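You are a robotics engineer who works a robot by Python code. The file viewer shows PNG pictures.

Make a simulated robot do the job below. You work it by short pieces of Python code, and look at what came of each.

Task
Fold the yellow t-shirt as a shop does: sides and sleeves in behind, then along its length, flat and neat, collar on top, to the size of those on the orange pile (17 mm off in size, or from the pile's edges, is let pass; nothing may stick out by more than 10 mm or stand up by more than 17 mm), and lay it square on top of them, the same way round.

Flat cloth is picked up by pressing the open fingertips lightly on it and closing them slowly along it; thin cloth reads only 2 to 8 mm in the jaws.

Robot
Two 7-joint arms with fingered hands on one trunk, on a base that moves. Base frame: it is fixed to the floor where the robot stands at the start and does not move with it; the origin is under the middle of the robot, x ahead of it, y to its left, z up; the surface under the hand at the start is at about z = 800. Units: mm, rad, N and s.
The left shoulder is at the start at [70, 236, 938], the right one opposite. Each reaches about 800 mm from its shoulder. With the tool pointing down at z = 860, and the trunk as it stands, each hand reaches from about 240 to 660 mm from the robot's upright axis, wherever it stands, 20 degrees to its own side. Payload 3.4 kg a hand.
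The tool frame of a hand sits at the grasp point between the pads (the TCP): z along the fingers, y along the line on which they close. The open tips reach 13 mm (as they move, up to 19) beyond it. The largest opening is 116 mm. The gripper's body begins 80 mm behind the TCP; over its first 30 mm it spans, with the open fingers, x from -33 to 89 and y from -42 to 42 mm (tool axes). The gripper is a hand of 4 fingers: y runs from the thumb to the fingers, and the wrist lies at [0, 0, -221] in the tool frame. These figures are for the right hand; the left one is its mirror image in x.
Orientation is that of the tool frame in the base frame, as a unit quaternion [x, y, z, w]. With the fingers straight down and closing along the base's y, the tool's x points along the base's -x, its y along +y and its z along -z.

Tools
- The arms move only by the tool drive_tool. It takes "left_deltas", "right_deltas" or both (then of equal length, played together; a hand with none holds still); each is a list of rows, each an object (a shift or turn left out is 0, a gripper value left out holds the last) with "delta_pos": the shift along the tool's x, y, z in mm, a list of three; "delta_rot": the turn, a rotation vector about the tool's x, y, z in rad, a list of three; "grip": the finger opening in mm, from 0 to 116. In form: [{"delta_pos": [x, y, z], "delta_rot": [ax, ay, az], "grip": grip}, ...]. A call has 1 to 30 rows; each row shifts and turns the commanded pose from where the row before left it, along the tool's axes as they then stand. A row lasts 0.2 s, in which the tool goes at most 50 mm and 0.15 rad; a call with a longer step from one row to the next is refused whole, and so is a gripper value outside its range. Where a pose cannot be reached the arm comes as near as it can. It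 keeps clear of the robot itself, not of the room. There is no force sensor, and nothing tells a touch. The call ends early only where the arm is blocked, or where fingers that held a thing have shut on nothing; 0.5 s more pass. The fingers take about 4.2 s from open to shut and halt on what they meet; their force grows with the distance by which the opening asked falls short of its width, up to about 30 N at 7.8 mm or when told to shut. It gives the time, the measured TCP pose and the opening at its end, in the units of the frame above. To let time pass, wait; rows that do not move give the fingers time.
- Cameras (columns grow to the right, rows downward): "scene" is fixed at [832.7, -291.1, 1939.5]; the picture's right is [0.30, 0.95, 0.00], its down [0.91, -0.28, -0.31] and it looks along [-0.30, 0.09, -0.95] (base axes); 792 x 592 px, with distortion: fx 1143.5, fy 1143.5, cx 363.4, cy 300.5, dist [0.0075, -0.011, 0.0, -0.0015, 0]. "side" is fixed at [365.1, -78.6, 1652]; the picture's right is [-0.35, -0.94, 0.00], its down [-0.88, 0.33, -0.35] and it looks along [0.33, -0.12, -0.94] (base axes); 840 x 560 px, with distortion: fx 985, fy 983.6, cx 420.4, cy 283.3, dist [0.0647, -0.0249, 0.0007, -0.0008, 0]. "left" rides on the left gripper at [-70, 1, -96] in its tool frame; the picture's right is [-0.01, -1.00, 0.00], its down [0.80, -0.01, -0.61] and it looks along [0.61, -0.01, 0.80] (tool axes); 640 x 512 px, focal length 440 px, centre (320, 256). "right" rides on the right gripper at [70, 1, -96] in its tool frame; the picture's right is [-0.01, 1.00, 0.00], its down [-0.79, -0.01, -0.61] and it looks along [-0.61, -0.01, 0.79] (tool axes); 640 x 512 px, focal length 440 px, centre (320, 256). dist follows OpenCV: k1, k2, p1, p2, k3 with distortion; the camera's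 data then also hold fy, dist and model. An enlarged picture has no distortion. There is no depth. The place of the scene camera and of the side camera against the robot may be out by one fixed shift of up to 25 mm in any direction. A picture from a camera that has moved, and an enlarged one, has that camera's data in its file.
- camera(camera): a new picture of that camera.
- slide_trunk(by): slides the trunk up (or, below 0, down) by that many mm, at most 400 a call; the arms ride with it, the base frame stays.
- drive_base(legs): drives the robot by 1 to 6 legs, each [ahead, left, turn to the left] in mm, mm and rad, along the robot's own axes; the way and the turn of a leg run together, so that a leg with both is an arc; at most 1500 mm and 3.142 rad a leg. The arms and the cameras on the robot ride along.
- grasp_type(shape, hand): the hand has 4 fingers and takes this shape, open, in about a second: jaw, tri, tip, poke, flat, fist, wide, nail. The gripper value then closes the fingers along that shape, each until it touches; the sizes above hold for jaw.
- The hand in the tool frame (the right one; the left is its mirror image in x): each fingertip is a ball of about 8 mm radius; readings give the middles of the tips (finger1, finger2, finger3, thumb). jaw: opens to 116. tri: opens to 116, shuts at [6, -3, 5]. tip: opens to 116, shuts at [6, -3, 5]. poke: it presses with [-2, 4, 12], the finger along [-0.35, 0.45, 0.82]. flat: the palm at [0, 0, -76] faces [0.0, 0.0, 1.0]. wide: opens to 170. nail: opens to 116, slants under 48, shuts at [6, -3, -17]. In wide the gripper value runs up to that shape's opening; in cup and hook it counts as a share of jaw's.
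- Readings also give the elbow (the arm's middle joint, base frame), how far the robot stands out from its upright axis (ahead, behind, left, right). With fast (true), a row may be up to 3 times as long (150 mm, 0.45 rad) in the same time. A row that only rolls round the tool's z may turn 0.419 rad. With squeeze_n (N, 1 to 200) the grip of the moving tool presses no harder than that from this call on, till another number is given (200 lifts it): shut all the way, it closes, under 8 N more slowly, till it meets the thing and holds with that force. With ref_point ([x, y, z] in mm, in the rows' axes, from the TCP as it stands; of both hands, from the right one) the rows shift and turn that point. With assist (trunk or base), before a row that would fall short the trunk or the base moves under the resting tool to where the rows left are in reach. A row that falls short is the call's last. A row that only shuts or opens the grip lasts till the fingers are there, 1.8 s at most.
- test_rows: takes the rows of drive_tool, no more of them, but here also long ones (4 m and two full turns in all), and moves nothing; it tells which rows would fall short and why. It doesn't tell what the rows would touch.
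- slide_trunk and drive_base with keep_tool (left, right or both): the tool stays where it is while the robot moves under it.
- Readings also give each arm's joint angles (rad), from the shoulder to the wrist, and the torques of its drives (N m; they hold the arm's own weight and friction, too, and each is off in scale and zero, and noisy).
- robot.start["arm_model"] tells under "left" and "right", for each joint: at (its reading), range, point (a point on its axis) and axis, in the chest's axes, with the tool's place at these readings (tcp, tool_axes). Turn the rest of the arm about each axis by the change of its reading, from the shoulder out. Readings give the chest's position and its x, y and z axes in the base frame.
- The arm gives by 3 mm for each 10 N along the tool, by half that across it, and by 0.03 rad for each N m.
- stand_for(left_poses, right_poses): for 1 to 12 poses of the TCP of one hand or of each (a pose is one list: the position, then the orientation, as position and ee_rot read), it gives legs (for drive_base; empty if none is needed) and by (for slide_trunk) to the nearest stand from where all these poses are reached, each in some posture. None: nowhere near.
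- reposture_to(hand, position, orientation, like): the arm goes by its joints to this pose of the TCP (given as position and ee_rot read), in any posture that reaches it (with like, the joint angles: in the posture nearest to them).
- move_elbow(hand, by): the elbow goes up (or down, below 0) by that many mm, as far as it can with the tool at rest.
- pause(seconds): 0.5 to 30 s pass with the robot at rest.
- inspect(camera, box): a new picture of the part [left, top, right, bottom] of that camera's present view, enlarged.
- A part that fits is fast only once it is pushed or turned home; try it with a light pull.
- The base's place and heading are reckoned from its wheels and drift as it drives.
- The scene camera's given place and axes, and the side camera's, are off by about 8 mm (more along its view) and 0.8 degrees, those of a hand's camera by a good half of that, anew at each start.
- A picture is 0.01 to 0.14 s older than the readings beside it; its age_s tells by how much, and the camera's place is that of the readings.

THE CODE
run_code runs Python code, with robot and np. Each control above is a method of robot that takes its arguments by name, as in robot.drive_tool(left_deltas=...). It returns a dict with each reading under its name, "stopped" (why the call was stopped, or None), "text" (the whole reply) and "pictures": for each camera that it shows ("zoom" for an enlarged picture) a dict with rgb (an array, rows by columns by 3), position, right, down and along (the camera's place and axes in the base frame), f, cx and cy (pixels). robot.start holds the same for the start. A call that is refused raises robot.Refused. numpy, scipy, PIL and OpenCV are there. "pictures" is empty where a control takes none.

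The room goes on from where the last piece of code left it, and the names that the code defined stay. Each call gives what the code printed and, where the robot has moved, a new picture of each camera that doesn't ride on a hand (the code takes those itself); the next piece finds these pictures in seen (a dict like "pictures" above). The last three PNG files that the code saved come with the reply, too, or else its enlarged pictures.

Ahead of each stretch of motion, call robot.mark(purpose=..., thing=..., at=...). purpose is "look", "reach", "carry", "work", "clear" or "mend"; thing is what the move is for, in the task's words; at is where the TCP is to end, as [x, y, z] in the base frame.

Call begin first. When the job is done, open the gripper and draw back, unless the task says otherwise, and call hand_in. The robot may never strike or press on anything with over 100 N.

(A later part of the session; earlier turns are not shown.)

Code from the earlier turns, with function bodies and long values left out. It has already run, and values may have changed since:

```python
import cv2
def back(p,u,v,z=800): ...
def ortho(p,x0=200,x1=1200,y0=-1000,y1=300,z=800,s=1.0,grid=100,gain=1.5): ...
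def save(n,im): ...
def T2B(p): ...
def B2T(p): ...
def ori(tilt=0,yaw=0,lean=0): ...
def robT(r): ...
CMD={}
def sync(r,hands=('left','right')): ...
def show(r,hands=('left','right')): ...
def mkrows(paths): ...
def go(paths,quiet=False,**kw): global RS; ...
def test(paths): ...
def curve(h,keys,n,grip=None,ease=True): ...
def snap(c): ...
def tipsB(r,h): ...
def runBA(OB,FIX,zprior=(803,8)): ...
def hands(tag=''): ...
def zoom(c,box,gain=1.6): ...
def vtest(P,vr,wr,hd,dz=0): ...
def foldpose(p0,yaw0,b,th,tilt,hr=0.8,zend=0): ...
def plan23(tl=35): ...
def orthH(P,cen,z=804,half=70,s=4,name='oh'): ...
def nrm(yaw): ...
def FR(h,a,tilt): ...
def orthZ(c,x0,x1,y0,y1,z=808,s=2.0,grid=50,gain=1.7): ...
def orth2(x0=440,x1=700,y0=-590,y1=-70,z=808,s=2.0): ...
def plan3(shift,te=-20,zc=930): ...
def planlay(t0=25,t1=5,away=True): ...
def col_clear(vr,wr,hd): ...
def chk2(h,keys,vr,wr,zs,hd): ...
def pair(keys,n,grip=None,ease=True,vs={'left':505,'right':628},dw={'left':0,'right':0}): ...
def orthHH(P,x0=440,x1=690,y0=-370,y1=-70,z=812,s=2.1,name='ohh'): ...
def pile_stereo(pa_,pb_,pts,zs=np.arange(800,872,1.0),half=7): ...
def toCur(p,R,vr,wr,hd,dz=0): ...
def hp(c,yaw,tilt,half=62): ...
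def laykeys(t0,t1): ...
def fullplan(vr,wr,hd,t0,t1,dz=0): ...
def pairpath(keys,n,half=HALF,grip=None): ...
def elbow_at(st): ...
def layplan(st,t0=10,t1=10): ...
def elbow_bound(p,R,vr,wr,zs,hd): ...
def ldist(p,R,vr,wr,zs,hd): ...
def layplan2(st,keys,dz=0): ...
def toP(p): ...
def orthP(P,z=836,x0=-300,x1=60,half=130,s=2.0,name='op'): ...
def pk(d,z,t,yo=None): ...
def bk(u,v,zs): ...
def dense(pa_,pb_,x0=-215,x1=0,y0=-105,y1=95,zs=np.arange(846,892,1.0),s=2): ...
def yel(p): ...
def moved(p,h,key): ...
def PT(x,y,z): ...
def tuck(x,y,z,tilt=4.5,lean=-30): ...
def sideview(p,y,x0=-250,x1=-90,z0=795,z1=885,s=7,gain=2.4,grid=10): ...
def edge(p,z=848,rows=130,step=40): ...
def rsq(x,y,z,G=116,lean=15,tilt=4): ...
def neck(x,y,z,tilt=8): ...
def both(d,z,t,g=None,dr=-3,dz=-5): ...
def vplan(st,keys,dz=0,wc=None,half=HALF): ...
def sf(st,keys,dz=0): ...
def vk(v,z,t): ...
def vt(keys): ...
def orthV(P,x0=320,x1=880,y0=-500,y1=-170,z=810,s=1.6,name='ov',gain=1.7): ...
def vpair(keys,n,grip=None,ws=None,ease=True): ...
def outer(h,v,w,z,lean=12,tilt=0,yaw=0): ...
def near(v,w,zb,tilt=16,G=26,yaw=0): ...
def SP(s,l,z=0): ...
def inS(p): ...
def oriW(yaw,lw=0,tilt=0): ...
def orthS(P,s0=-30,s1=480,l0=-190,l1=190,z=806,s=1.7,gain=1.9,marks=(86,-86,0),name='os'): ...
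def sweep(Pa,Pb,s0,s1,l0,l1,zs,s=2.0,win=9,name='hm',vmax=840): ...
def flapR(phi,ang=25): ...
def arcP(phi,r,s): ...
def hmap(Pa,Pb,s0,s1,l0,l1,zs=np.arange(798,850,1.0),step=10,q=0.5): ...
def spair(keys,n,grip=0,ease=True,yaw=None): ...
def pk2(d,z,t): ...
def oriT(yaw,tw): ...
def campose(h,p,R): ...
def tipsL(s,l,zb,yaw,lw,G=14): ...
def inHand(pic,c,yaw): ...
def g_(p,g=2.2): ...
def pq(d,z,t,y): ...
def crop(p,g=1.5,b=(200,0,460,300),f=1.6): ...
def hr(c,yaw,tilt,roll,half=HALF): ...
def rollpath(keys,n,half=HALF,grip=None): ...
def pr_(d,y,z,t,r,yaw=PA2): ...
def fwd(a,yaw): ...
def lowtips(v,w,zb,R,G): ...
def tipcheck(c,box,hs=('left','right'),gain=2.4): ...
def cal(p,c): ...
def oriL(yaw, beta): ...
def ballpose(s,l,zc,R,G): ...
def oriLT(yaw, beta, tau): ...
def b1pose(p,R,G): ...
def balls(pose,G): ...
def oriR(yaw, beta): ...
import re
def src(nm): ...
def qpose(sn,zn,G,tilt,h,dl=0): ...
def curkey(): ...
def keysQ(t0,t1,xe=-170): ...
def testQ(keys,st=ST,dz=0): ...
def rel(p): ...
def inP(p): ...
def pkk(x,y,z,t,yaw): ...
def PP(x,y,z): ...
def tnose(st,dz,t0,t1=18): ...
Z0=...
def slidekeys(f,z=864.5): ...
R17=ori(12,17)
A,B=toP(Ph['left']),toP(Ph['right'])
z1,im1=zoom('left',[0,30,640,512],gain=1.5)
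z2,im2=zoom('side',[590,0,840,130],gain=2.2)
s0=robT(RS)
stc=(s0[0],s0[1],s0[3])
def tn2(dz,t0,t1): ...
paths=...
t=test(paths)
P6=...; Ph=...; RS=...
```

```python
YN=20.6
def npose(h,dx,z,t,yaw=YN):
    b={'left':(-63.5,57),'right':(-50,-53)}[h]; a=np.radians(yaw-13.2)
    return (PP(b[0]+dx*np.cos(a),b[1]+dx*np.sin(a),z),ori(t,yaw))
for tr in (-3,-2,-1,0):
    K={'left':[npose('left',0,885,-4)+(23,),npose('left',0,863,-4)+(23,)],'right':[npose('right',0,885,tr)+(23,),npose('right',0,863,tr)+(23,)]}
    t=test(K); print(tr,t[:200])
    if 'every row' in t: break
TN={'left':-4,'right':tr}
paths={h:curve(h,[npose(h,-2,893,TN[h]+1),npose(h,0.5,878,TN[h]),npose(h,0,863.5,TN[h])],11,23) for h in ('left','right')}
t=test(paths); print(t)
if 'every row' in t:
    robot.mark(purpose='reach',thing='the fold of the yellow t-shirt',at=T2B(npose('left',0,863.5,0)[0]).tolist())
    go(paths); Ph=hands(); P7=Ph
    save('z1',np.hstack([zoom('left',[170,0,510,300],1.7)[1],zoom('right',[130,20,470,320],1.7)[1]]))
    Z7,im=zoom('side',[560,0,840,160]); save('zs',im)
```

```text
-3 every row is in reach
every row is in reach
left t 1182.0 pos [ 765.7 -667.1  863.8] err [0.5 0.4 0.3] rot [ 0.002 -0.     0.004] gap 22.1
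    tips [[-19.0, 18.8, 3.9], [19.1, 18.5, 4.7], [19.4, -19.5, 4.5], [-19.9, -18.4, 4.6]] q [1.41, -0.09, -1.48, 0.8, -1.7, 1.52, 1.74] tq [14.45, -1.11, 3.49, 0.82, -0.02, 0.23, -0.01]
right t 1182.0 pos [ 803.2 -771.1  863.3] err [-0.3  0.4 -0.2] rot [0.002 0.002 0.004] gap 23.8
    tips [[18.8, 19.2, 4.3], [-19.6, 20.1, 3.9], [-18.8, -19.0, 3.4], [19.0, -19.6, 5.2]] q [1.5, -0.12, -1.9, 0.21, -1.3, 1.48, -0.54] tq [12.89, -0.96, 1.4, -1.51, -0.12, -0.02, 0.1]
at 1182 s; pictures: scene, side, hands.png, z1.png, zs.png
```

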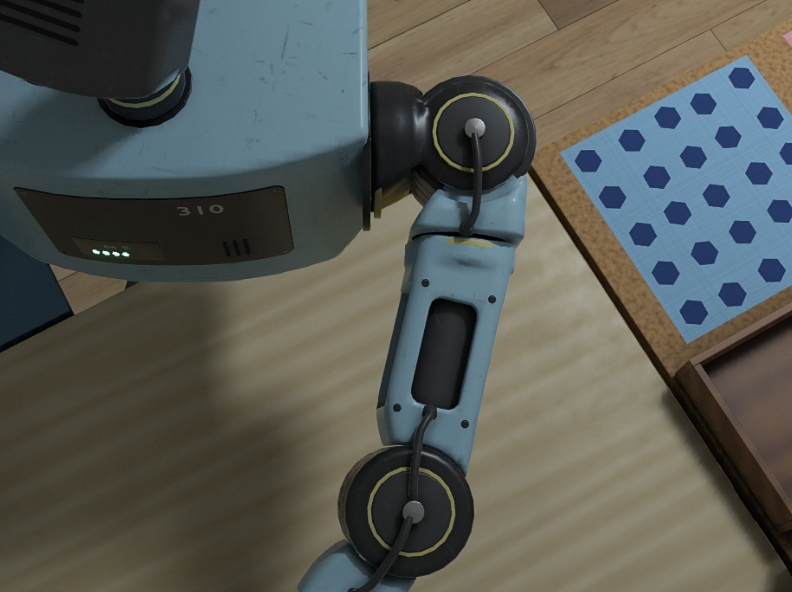

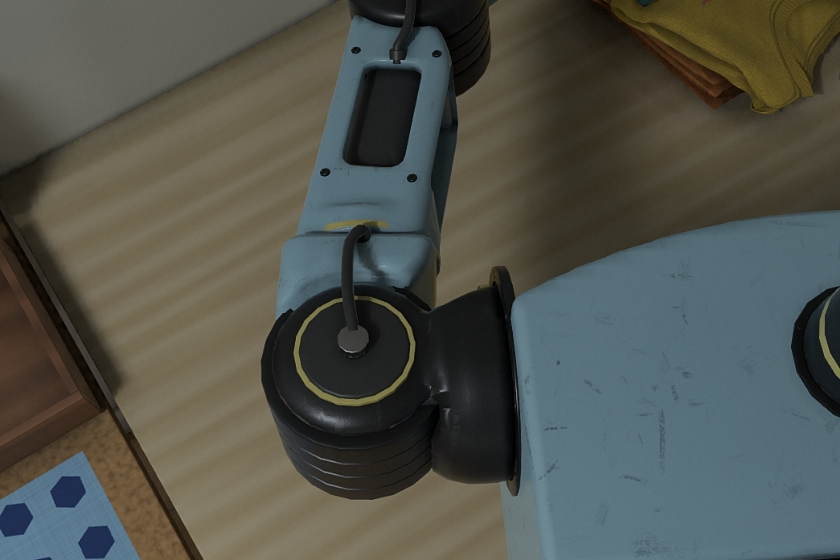

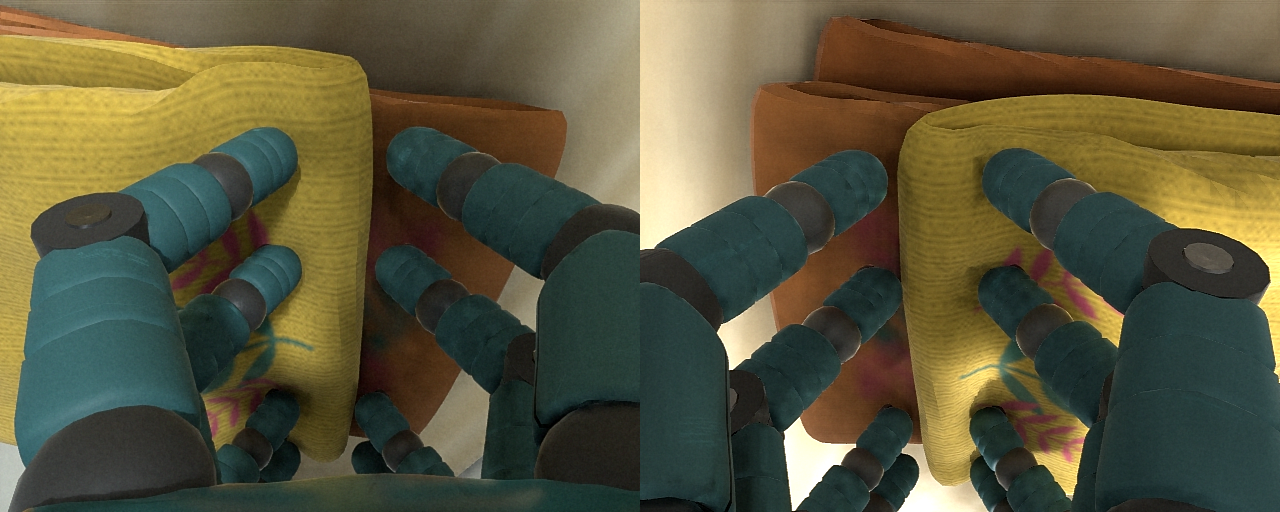

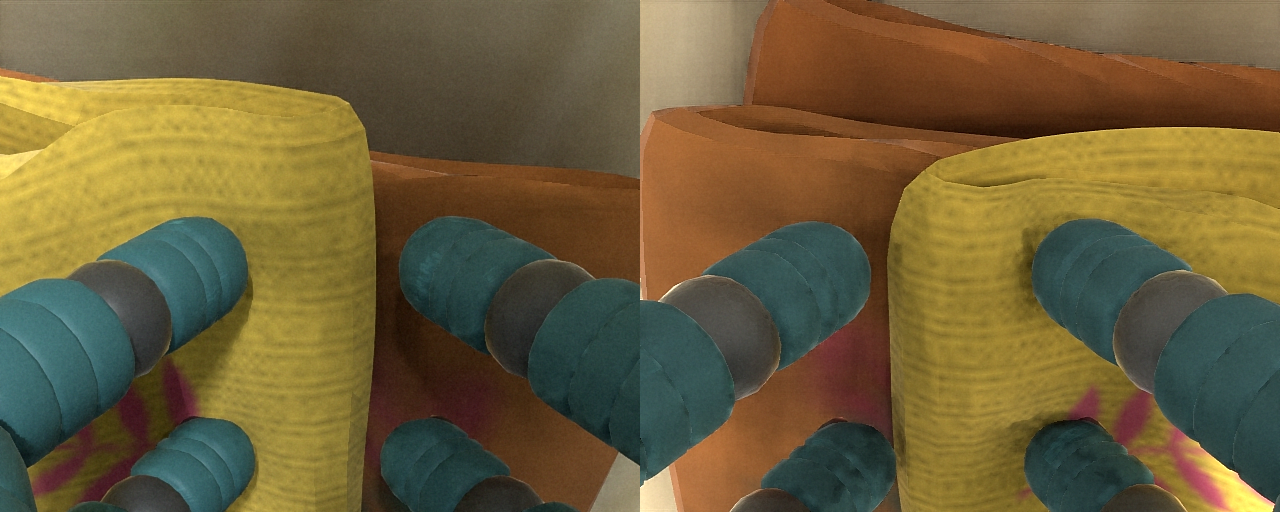

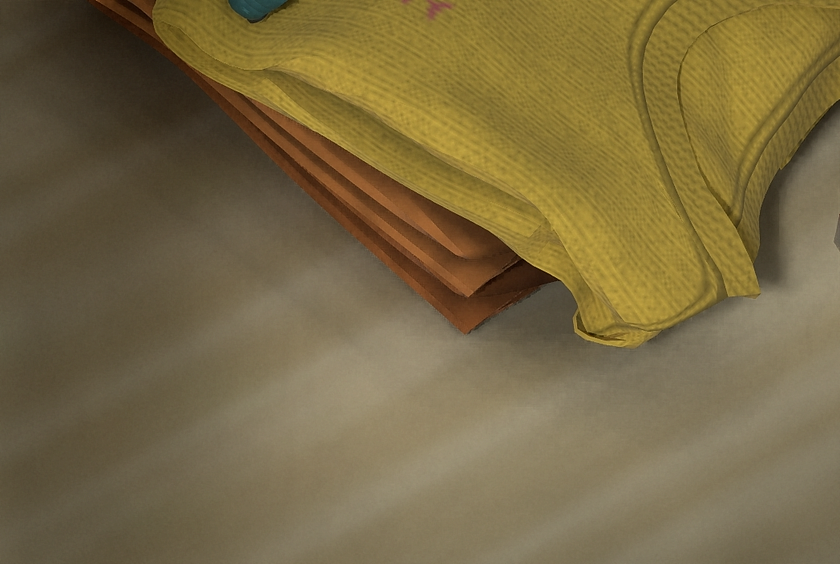

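```python
robot.mark(purpose='work',thing='yellow t-shirt, pinch its fold',at=T2B(npose('left',-9,862,0)[0]).tolist())
rows=[(-0.3,862.3,23),(-0.6,861.5,23),(-2.2,861.3,0),(-4.2,861.2,0),(-6.2,861.2,0),(-8,861.2,0),(-9,861.4,0),(-9.3,861.8,0),(-9.2,862,0),(-9.3,862.1,0)]
paths={h:[npose(h,d,z,TN[h])+(g,) for d,z,g in rows] for h in ('left','right')}
t=test(paths); print(t)
if 'every row' in t:
    go(paths); Ph=hands(); P8=Ph
    save('z1',np.hstack([zoom('left',[170,0,510,300],1.7)[1],zoom('right',[130,20,470,320],1.7)[1]]))
    Z8,im=zoom('side',[560,0,840,160]); save('zs',im)
```

```text
every row is in reach
left t 1184.3 pos [ 757.  -670.4  863.6] err [0.5 0.3 1.5] rot [0.005 0.007 0.001] gap 0.0
    tips [[-19.6, 9.8, 5.2], [19.3, 8.1, 5.5], [18.7, -8.4, 5.4], [-17.3, -5.9, 5.6]] q [1.4, -0.1, -1.48, 0.79, -1.69, 1.52, 1.75] tq [11.98, -0.63, 2.83, 0.74, 0.03, 0.18, -0.02]
right t 1184.3 pos [ 793.8 -772.4  864.1] err [-0.9  2.4  2. ] rot [0.002 0.002 0.001] gap 0.0
    tips [[19.0, 10.2, 5.3], [-19.3, 10.6, 3.8], [-19.3, -5.5, 6.0], [18.9, -5.3, 4.8]] q [1.57, 0.05, -1.94, 0.54, -1.27, 1.43, -0.4] tq [13.09, 0.81, 2.59, -1.79, -0.35, 0.22, 0.04]
at 1184 s; pictures: scene, side, hands.png, z1.png, zs.png
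```

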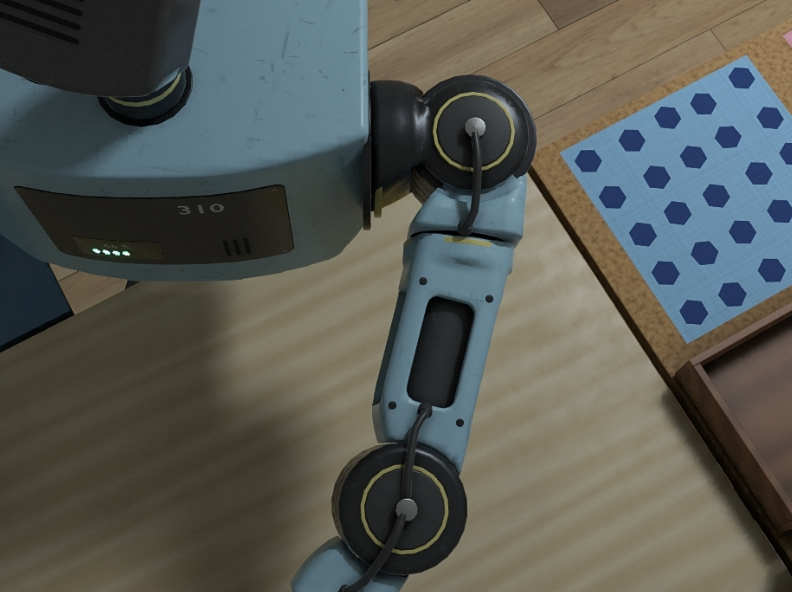

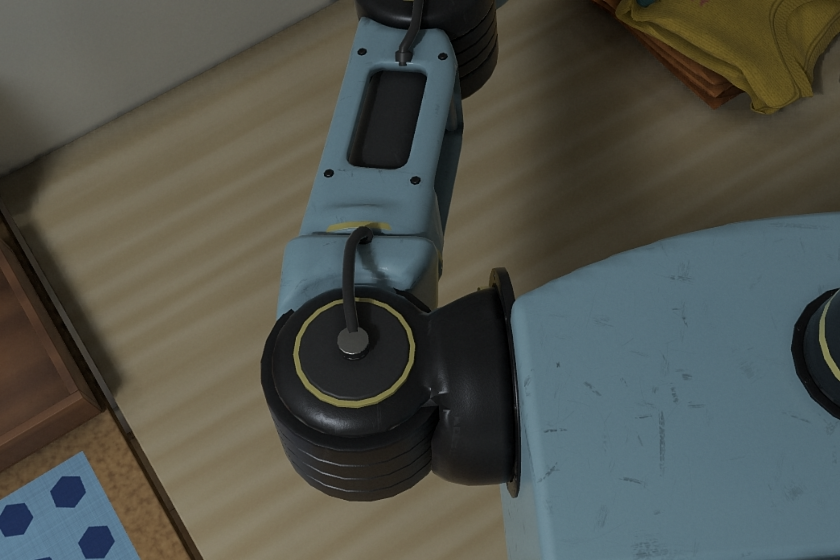

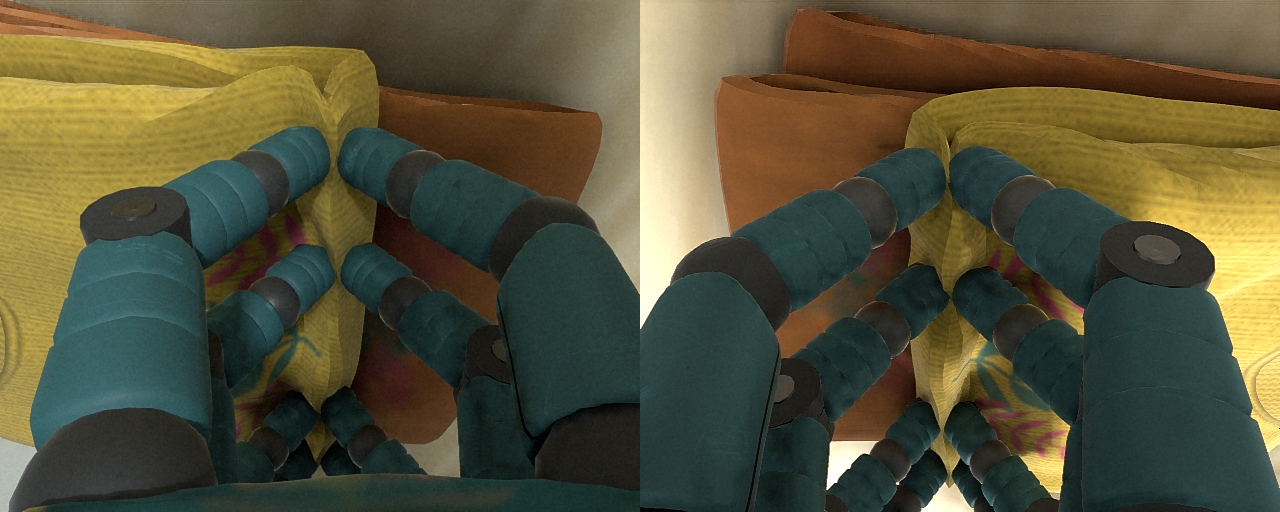

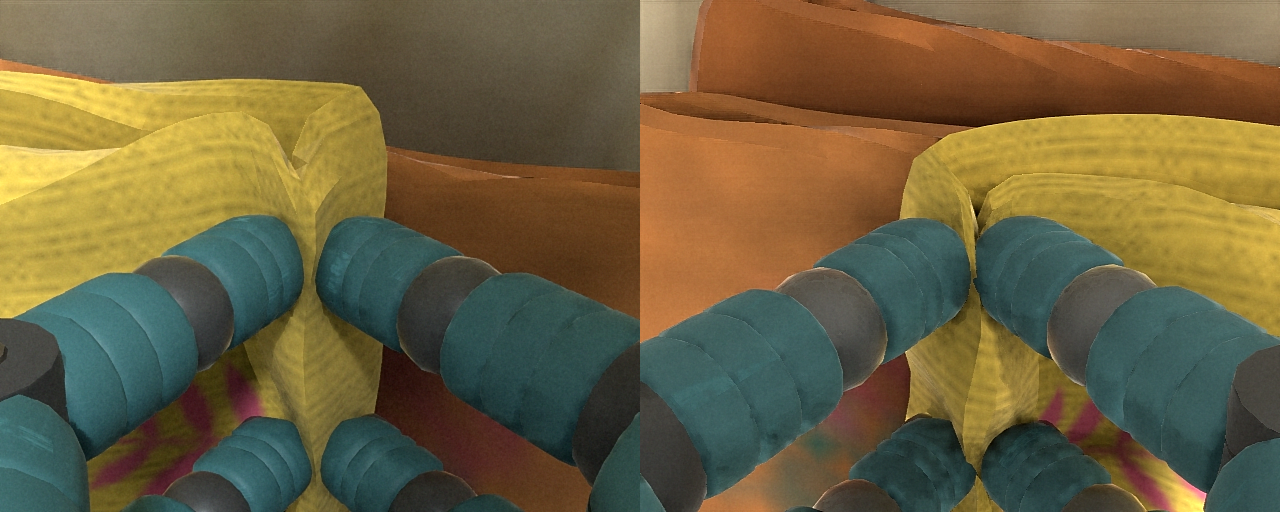

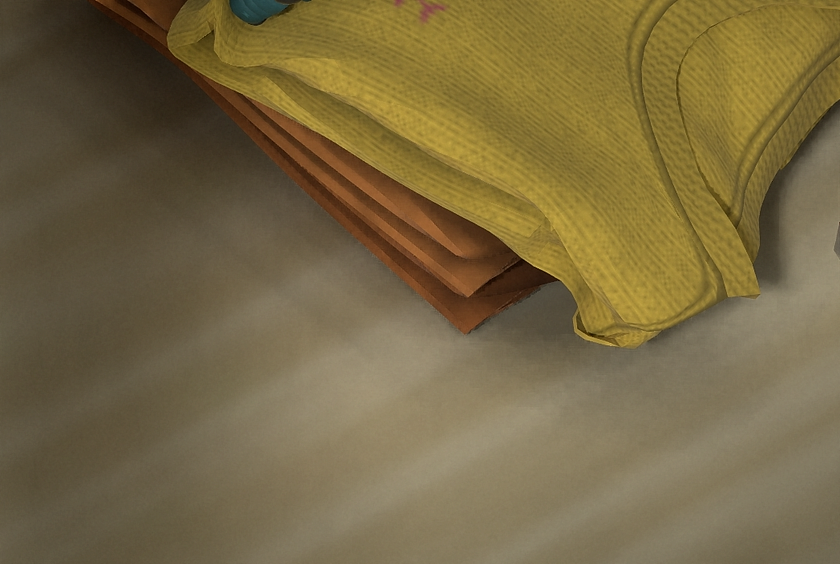

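```python
robot.mark(purpose='carry',thing='yellow t-shirt, draw it square onto the orange pile by its fold',at=T2B(PP(-8,53,872)).tolist())
k0=curkey(); HN=np.linalg.norm(CMD['left'][0]-CMD['right'][0])/2; print(inP(k0[0]),k0[1:],HN)
paths=pairpath([k0,pkk(-64.5,0.8,870,-3,20.2),pkk(-54,0.3,881,0,19.6),pkk(-32,-0.8,884,5,18)],12,half=HN,grip=0)
t=test(paths); print(t)
if 'every row' in t:
    go(paths); Ph=hands(); P9=Ph
    orthP([Ph['left'],Ph['right']],z=850,x0=-200,x1=40,half=130,s=2.5)
    Z9,im=zoom('side',[560,0,840,160]); save('zs',im)
```

```text
[-66.    0.8 862.1] (np.float64(20.196766357134322), np.float64(-3.9999012619698555)) 55.41265649650802
every row is in reach
left t 1188.0 pos [ 792.6 -664.2  883.4] err [ 0.7 -0.3 -0.6] rot [0.001 0.006 0.001] gap 0.0
    tips [[-19.6, 9.8, 5.2], [19.3, 8.1, 5.5], [18.7, -8.4, 5.4], [-18.8, -6.5, 5.2]] q [1.47, -0.12, -1.53, 0.76, -1.76, 1.54, 1.7] tq [15.03, -0.6, 3.67, 0.52, -0.34, 0.23, 0.0]
right t 1188.0 pos [ 823.6 -768.3  884.7] err [-2.5  1.   0.7] rot [-0.    -0.001  0.007] gap 0.0
    tips [[19.0, 10.2, 5.3], [-19.3, 10.6, 3.8], [-19.3, -5.5, 6.0], [17.3, -5.6, 5.4]] q [1.6, 0.07, -1.89, 0.56, -1.25, 1.34, -0.36] tq [15.13, 0.37, 3.33, -1.63, -0.14, -0.29, 0.12]
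at 1188 s; pictures: scene, side, hands.png, op.png, zs.png
```

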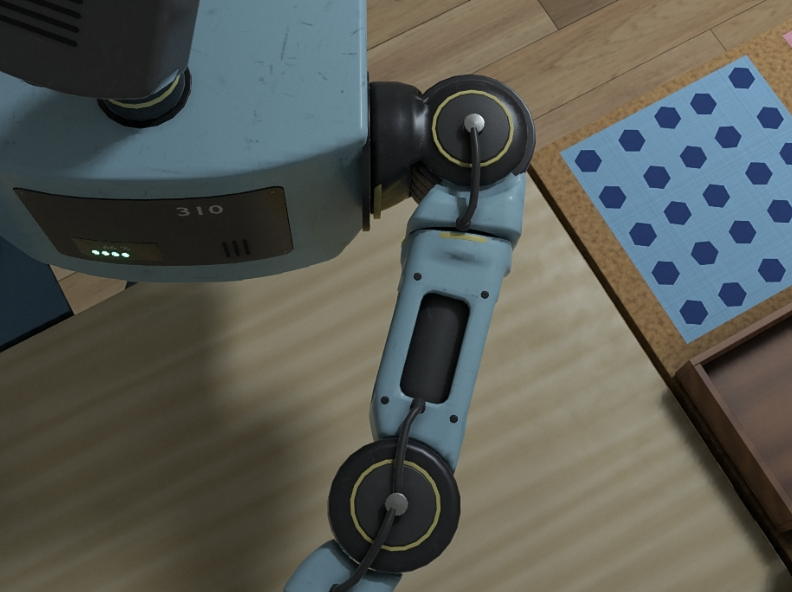

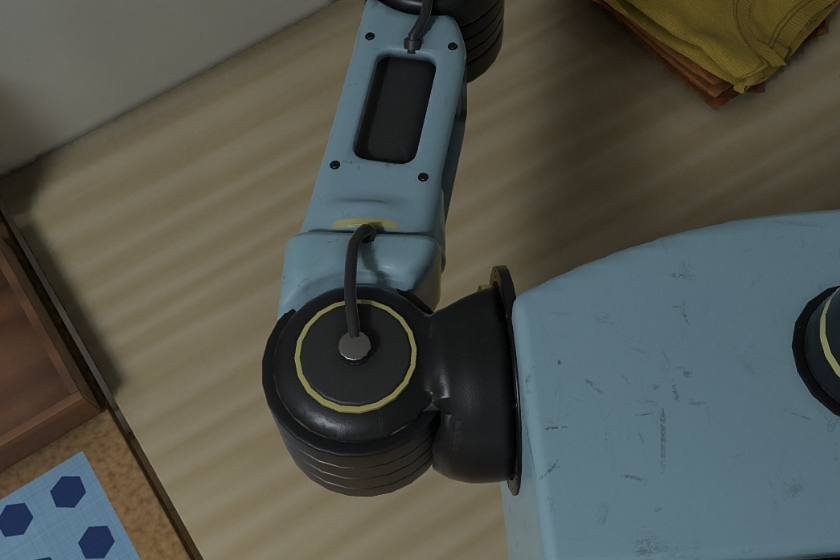

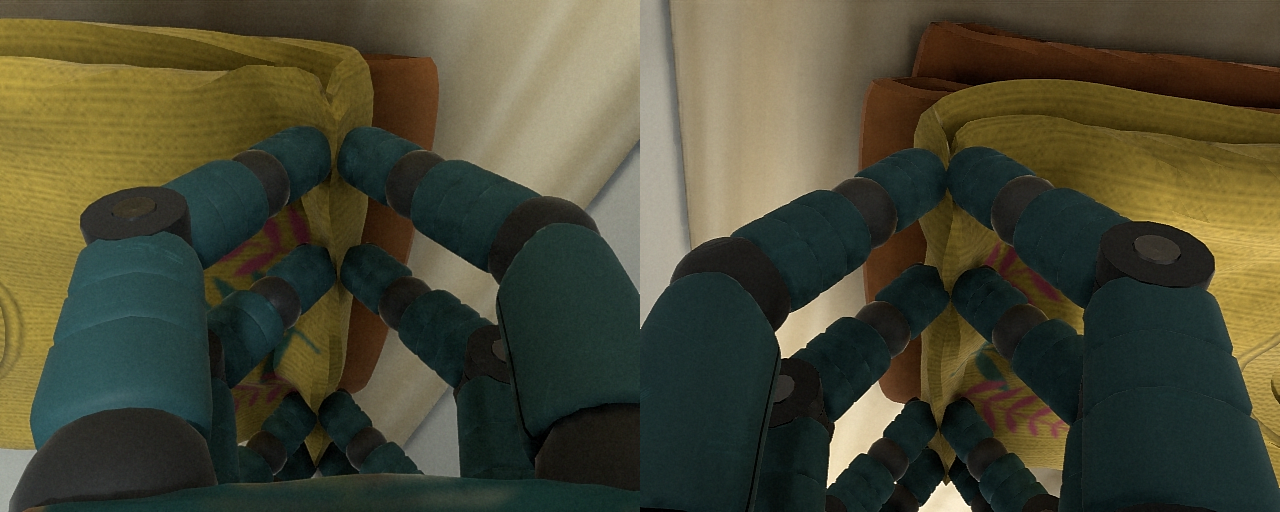

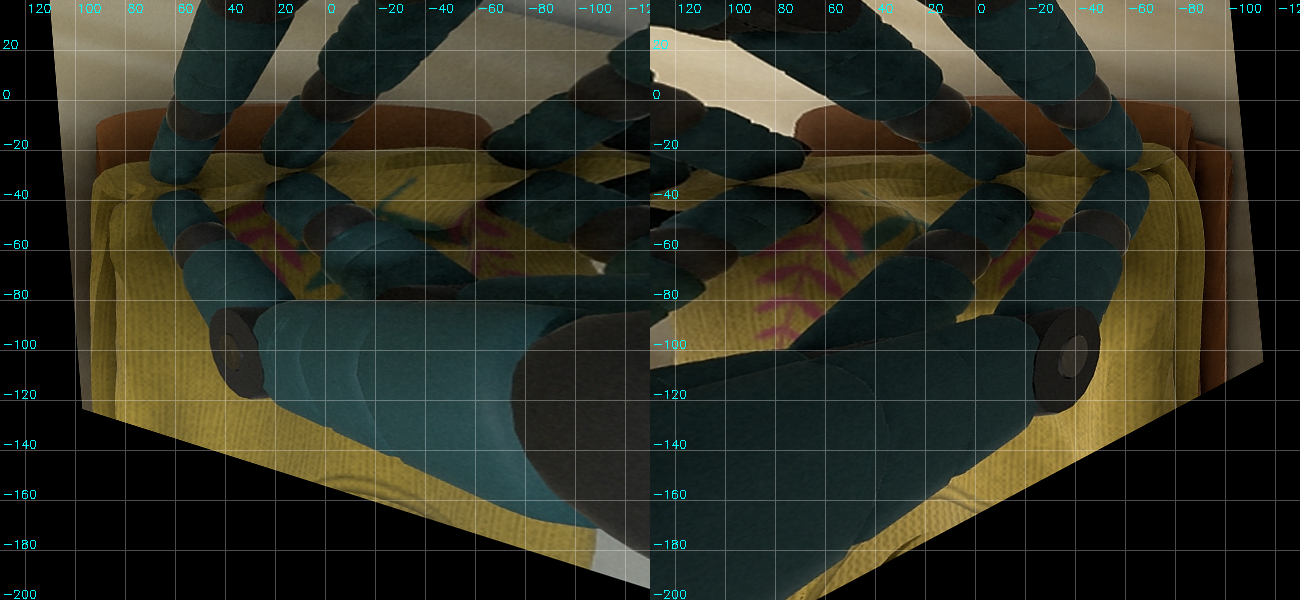

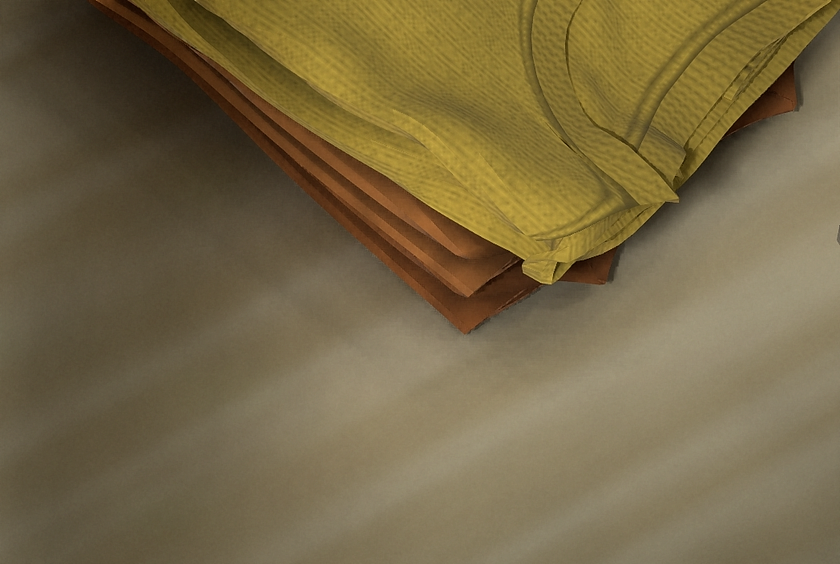

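```python
def sideP(zs=(835,848),x0=-270,x1=-40,half=130,s=2.5,name='sp',gain=2.0):
    Z,_=zoom('side',[590,0,840,150]); q=toP(Z)
    save(name,np.hstack([ortho(q,x0=x0,x1=x1,y0=-half,y1=half,z=z,s=s,grid=20,gain=gain) for z in zs])); return Z
Zs=sideP(); print(toP(Zs)['position'])
save('z2',zoom('side',[700,0,840,120],2.2)[1])
```

```text
[-346.974  655.057 1660.419]
at 1188 s; pictures: sp.png, z2.png
```

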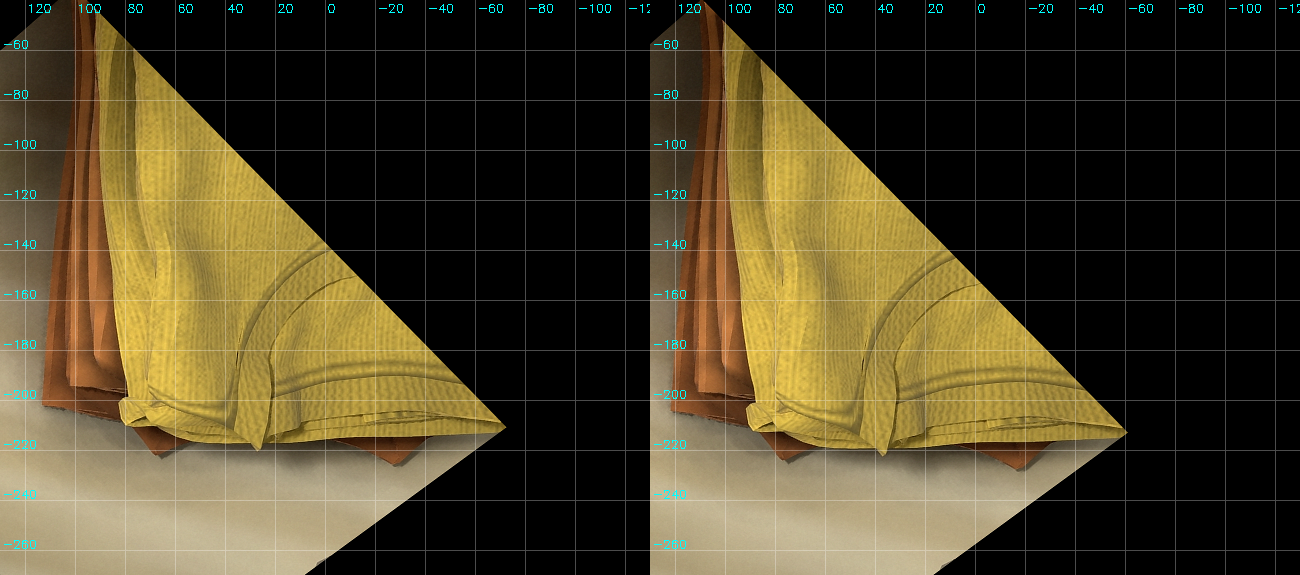

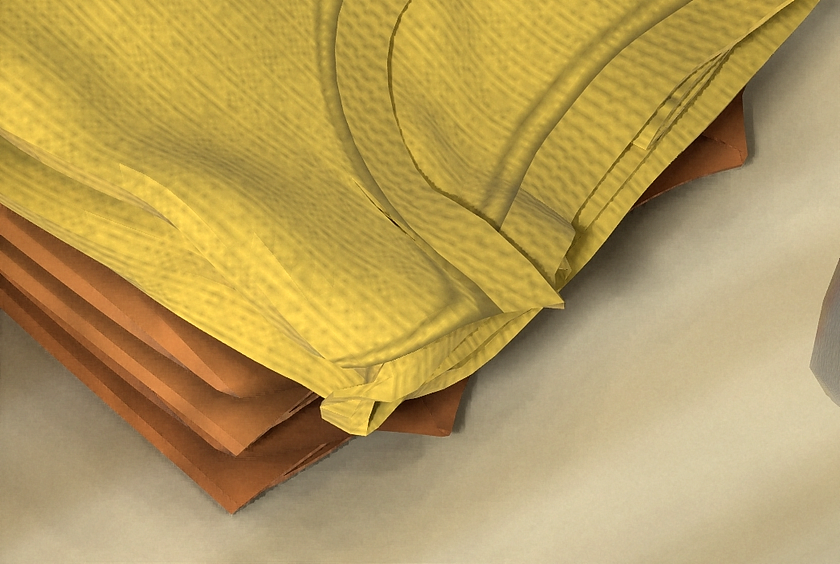

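```python
paths=pairpath([curkey(),pkk(-25,-2,884,7,16),pkk(-19.5,-3,880,8.5,15),pkk(-17,-3.3,873,9,14.8)],9,half=HN,grip=0)
t=test(paths); print(t)
if 'every row' in t:
    go(paths); Ph=hands(); P10=Ph
    orthP([Ph['left'],Ph['right']],z=850,x0=-160,x1=40,half=130,s=2.5)
    Zs=sideP()
```

```text
every row is in reach
left t 1190.1 pos [ 810.6 -661.7  872.1] err [ 0.6  0.3 -0.9] rot [-0.     0.005  0.001] gap 0.0
    tips [[-19.6, 9.8, 5.2], [19.3, 8.1, 5.5], [18.7, -8.4, 5.4], [-18.8, -6.5, 5.2]] q [1.46, -0.13, -1.58, 0.73, -1.8, 1.51, 1.64] tq [14.8, -0.31, 3.53, 0.05, -0.5, 0.14, -0.04]
right t 1190.1 pos [ 836.4 -767.4  873.5] err [-1.9  1.8  0.5] rot [-0.001  0.002  0.007] gap 0.0
    tips [[19.0, 10.2, 5.3], [-19.3, 10.6, 3.8], [-19.3, -5.5, 6.0], [17.3, -5.6, 5.4]] q [1.57, 0.07, -1.88, 0.55, -1.26, 1.26, -0.32] tq [15.17, 0.18, 3.28, -1.6, -0.18, -0.32, 0.11]
at 1190 s; pictures: scene, side, hands.png, op.png, sp.png
```

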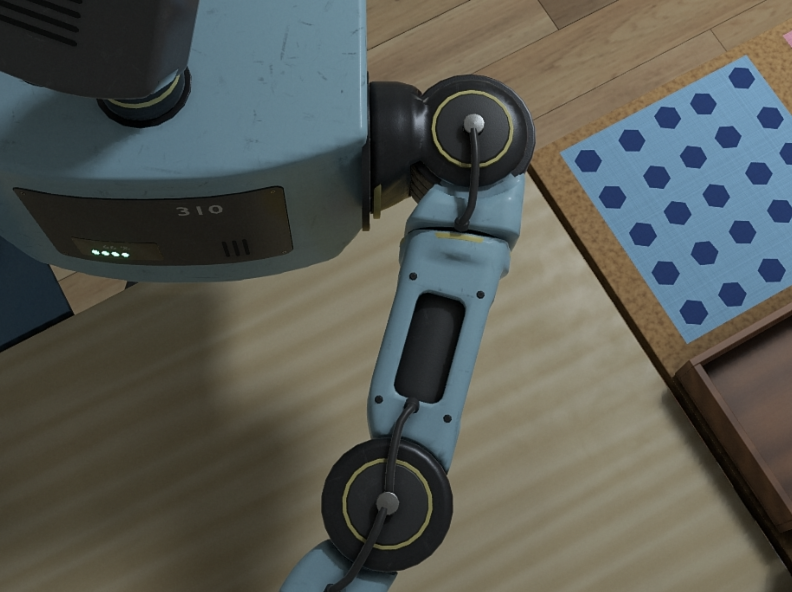

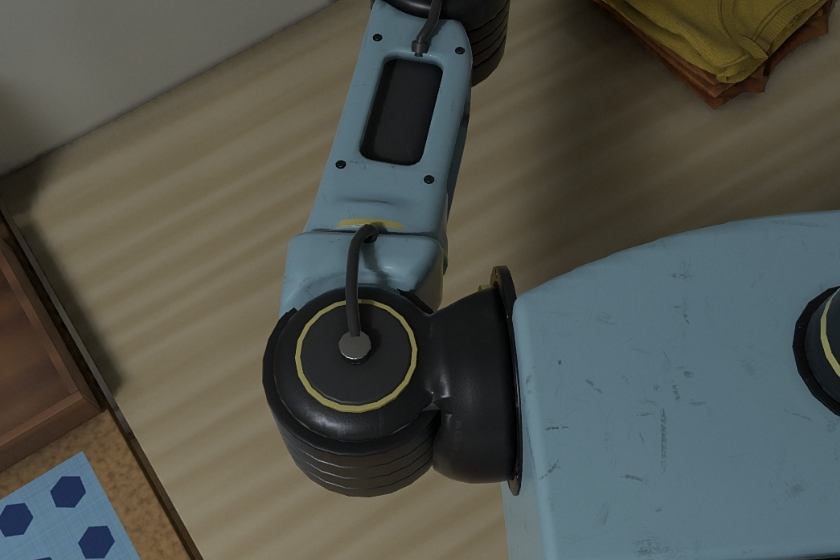

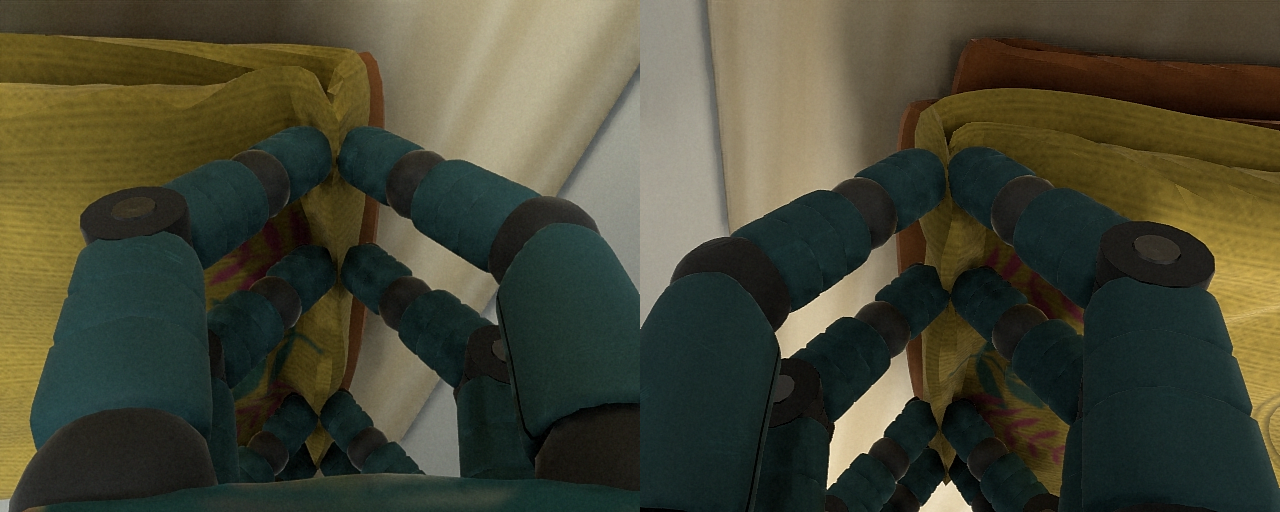

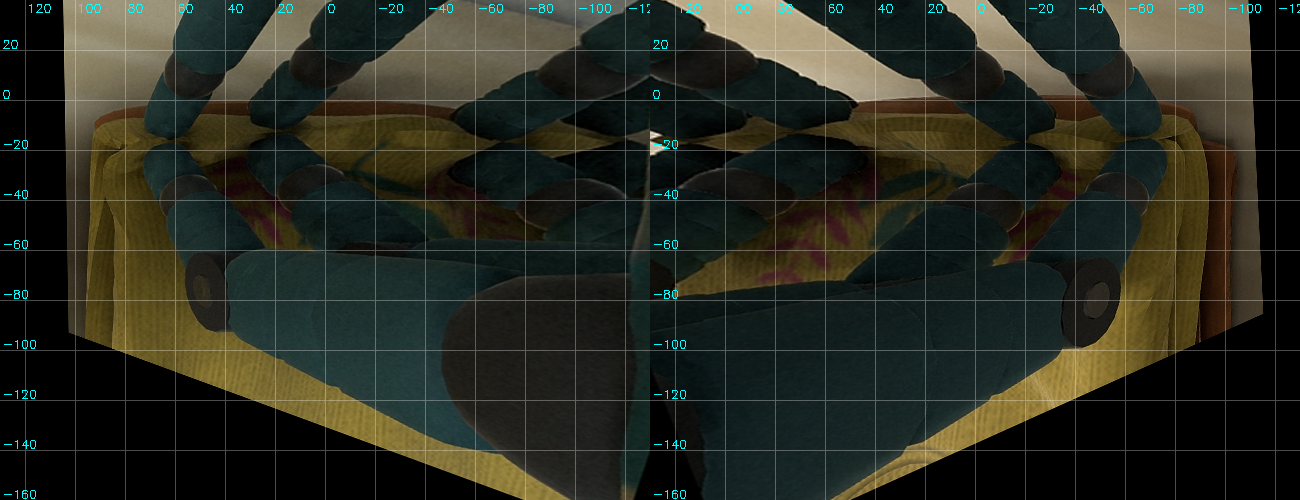

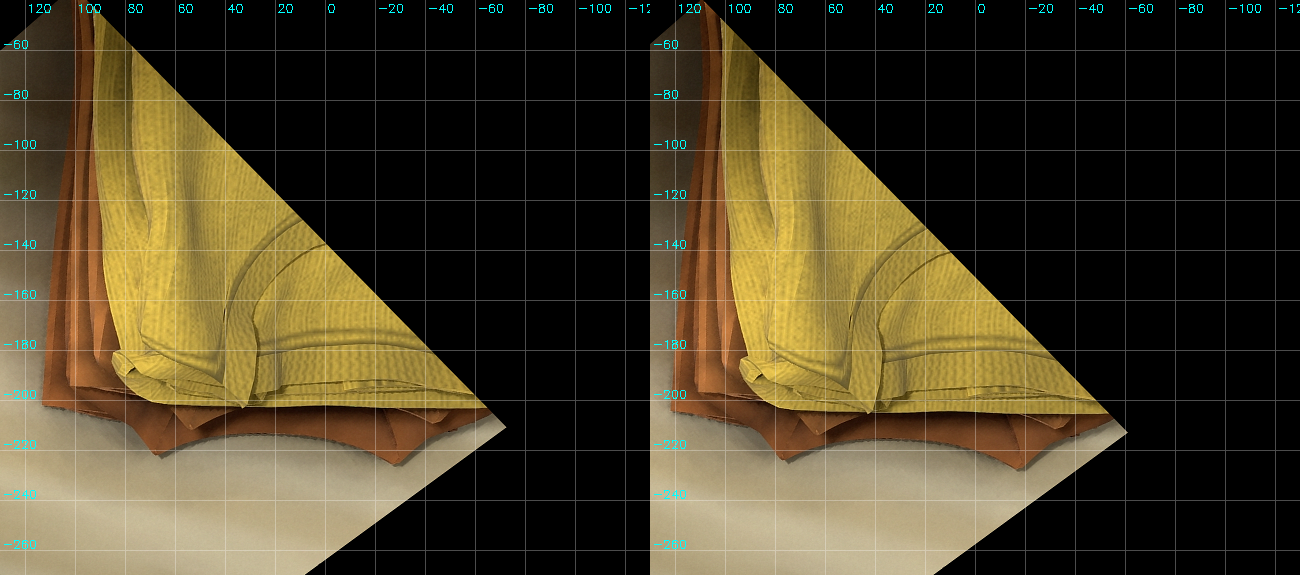

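```python
print(src('back')); print(src('tri'))
q=toP(Z0)
for nm,px,zs_ in (('yellow collar tip at start',(750,257),(845,850,855)),('top orange corner',(472,258),(825,830,835)),('2nd',(470,296),(812,818)),('3rd',(466,333),(800,805))):
    print(nm,[np.round(back(q,px,z),1).tolist() for z in zs_])
```

```text
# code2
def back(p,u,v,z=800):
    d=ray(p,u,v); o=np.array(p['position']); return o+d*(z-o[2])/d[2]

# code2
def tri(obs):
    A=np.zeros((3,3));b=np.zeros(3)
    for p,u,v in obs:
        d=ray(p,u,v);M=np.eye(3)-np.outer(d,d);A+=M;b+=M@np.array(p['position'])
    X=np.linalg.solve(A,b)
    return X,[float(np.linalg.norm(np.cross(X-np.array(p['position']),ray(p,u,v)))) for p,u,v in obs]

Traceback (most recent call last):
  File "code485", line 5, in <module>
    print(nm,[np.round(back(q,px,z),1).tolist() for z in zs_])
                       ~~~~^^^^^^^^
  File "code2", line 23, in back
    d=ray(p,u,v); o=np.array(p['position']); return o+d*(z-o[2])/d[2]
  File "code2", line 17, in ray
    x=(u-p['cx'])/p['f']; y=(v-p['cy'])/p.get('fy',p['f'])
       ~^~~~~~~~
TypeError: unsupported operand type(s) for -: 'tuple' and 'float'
at 1190 s; pictures: none, as the robot has not moved
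```

```python
q=toP(Z0)
for nm,px,zs_ in (('yellow collar tip at start',(750,257),(845,850,855)),('top orange corner',(472,258),(825,830,835)),('2nd',(470,296),(812,818)),('3rd',(466,333),(800,805))):
    print(nm,[np.round(back(q,*px,z),1).tolist() for z in zs_])
# the same corners in the left hand camera's picture taken on the way in (P6)
im=np.clip(P6['left']['rgb']*1.6,0,255).astype(np.uint8); save('z1',cv2.resize(im[0:130,0:220],None,fx=4,fy=4,interpolation=cv2.INTER_CUBIC))
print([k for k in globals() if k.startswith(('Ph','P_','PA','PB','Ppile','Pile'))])
```

```text
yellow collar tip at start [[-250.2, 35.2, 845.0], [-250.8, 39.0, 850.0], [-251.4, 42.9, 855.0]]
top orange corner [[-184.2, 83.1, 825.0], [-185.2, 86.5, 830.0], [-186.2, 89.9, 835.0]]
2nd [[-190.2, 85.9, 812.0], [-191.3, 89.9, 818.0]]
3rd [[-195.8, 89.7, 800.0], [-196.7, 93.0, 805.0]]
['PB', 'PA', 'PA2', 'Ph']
at 1190 s; pictures: z1.png
```

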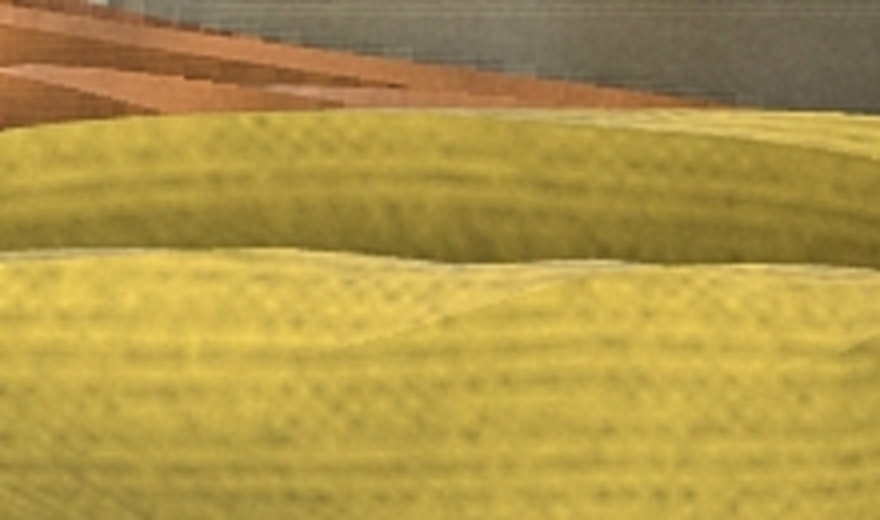

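```python
p1=pairpath([curkey(),pkk(-12.5,-3.3,872,10.5,14.6)],3,half=HN,grip=0)
rel=[(-12.4,871.5,10.5,32),(-11.5,871.5,11,32),(-10,871.5,11.5,32),(-8.5,871.5,12,32),(-7,871.5,12.5,32),(-6,872,13,32),(-5.5,873,13,32),(-5.5,874,13,32)]
p2={h:[hp(*pkk(x,-3.3,z,t,14.6),HN)[h]+(g,) for x,z,t,g in rel] for h in ('left','right')}
up=[(-5.5,880,13),(-6.5,889,13),(-9,899,13),(-13,907,13)]
p3={h:[hp(*pkk(x,-3.3,z,t,14.6),HN)[h]+(32,) for x,z,t in up] for h in ('left','right')}
t=test({h:p1[h]+p2[h]+p3[h] for h in p1}); print(t)
if 'every row' in t:
    go(p1,quiet=True)
    robot.mark(purpose='clear',thing='yellow t-shirt, let go of its fold',at=T2B(PP(-13,52,907)).tolist())
    go(p2); Ph=hands(); P11=Ph
    save('z1',np.hstack([zoom('left',[170,0,510,300],1.7)[1],zoom('right',[130,20,470,320],1.7)[1]]))
    Zs=sideP()
```

```text
every row is in reach
left t 1194.0 pos [ 822.2 -658.9  873.1] err [ 0.8  0.5 -0.9] rot [0.002 0.007 0.005] gap 32.6
    tips [[-19.5, 23.3, 4.1], [19.2, 24.3, 5.1], [18.4, -24.6, 5.3], [-19.1, -24.0, 5.3]] q [1.48, -0.14, -1.61, 0.73, -1.84, 1.5, 1.65] tq [15.91, -0.75, 3.96, 0.17, -0.48, 0.17, 0.04]
right t 1194.0 pos [ 846.6 -765.5  874.9] err [-2.8  1.1  0.9] rot [ 0.002 -0.002  0.005] gap 33.1
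    tips [[19.1, 24.0, 3.7], [-19.0, 24.1, 5.1], [-19.2, -23.5, 3.7], [17.5, -23.9, 3.7]] q [1.6, 0.11, -1.95, 0.63, -1.18, 1.16, -0.3] tq [14.63, -0.08, 3.83, -1.8, -0.04, -0.32, 0.05]
at 1194 s; pictures: scene, side, hands.png, z1.png, sp.png
```

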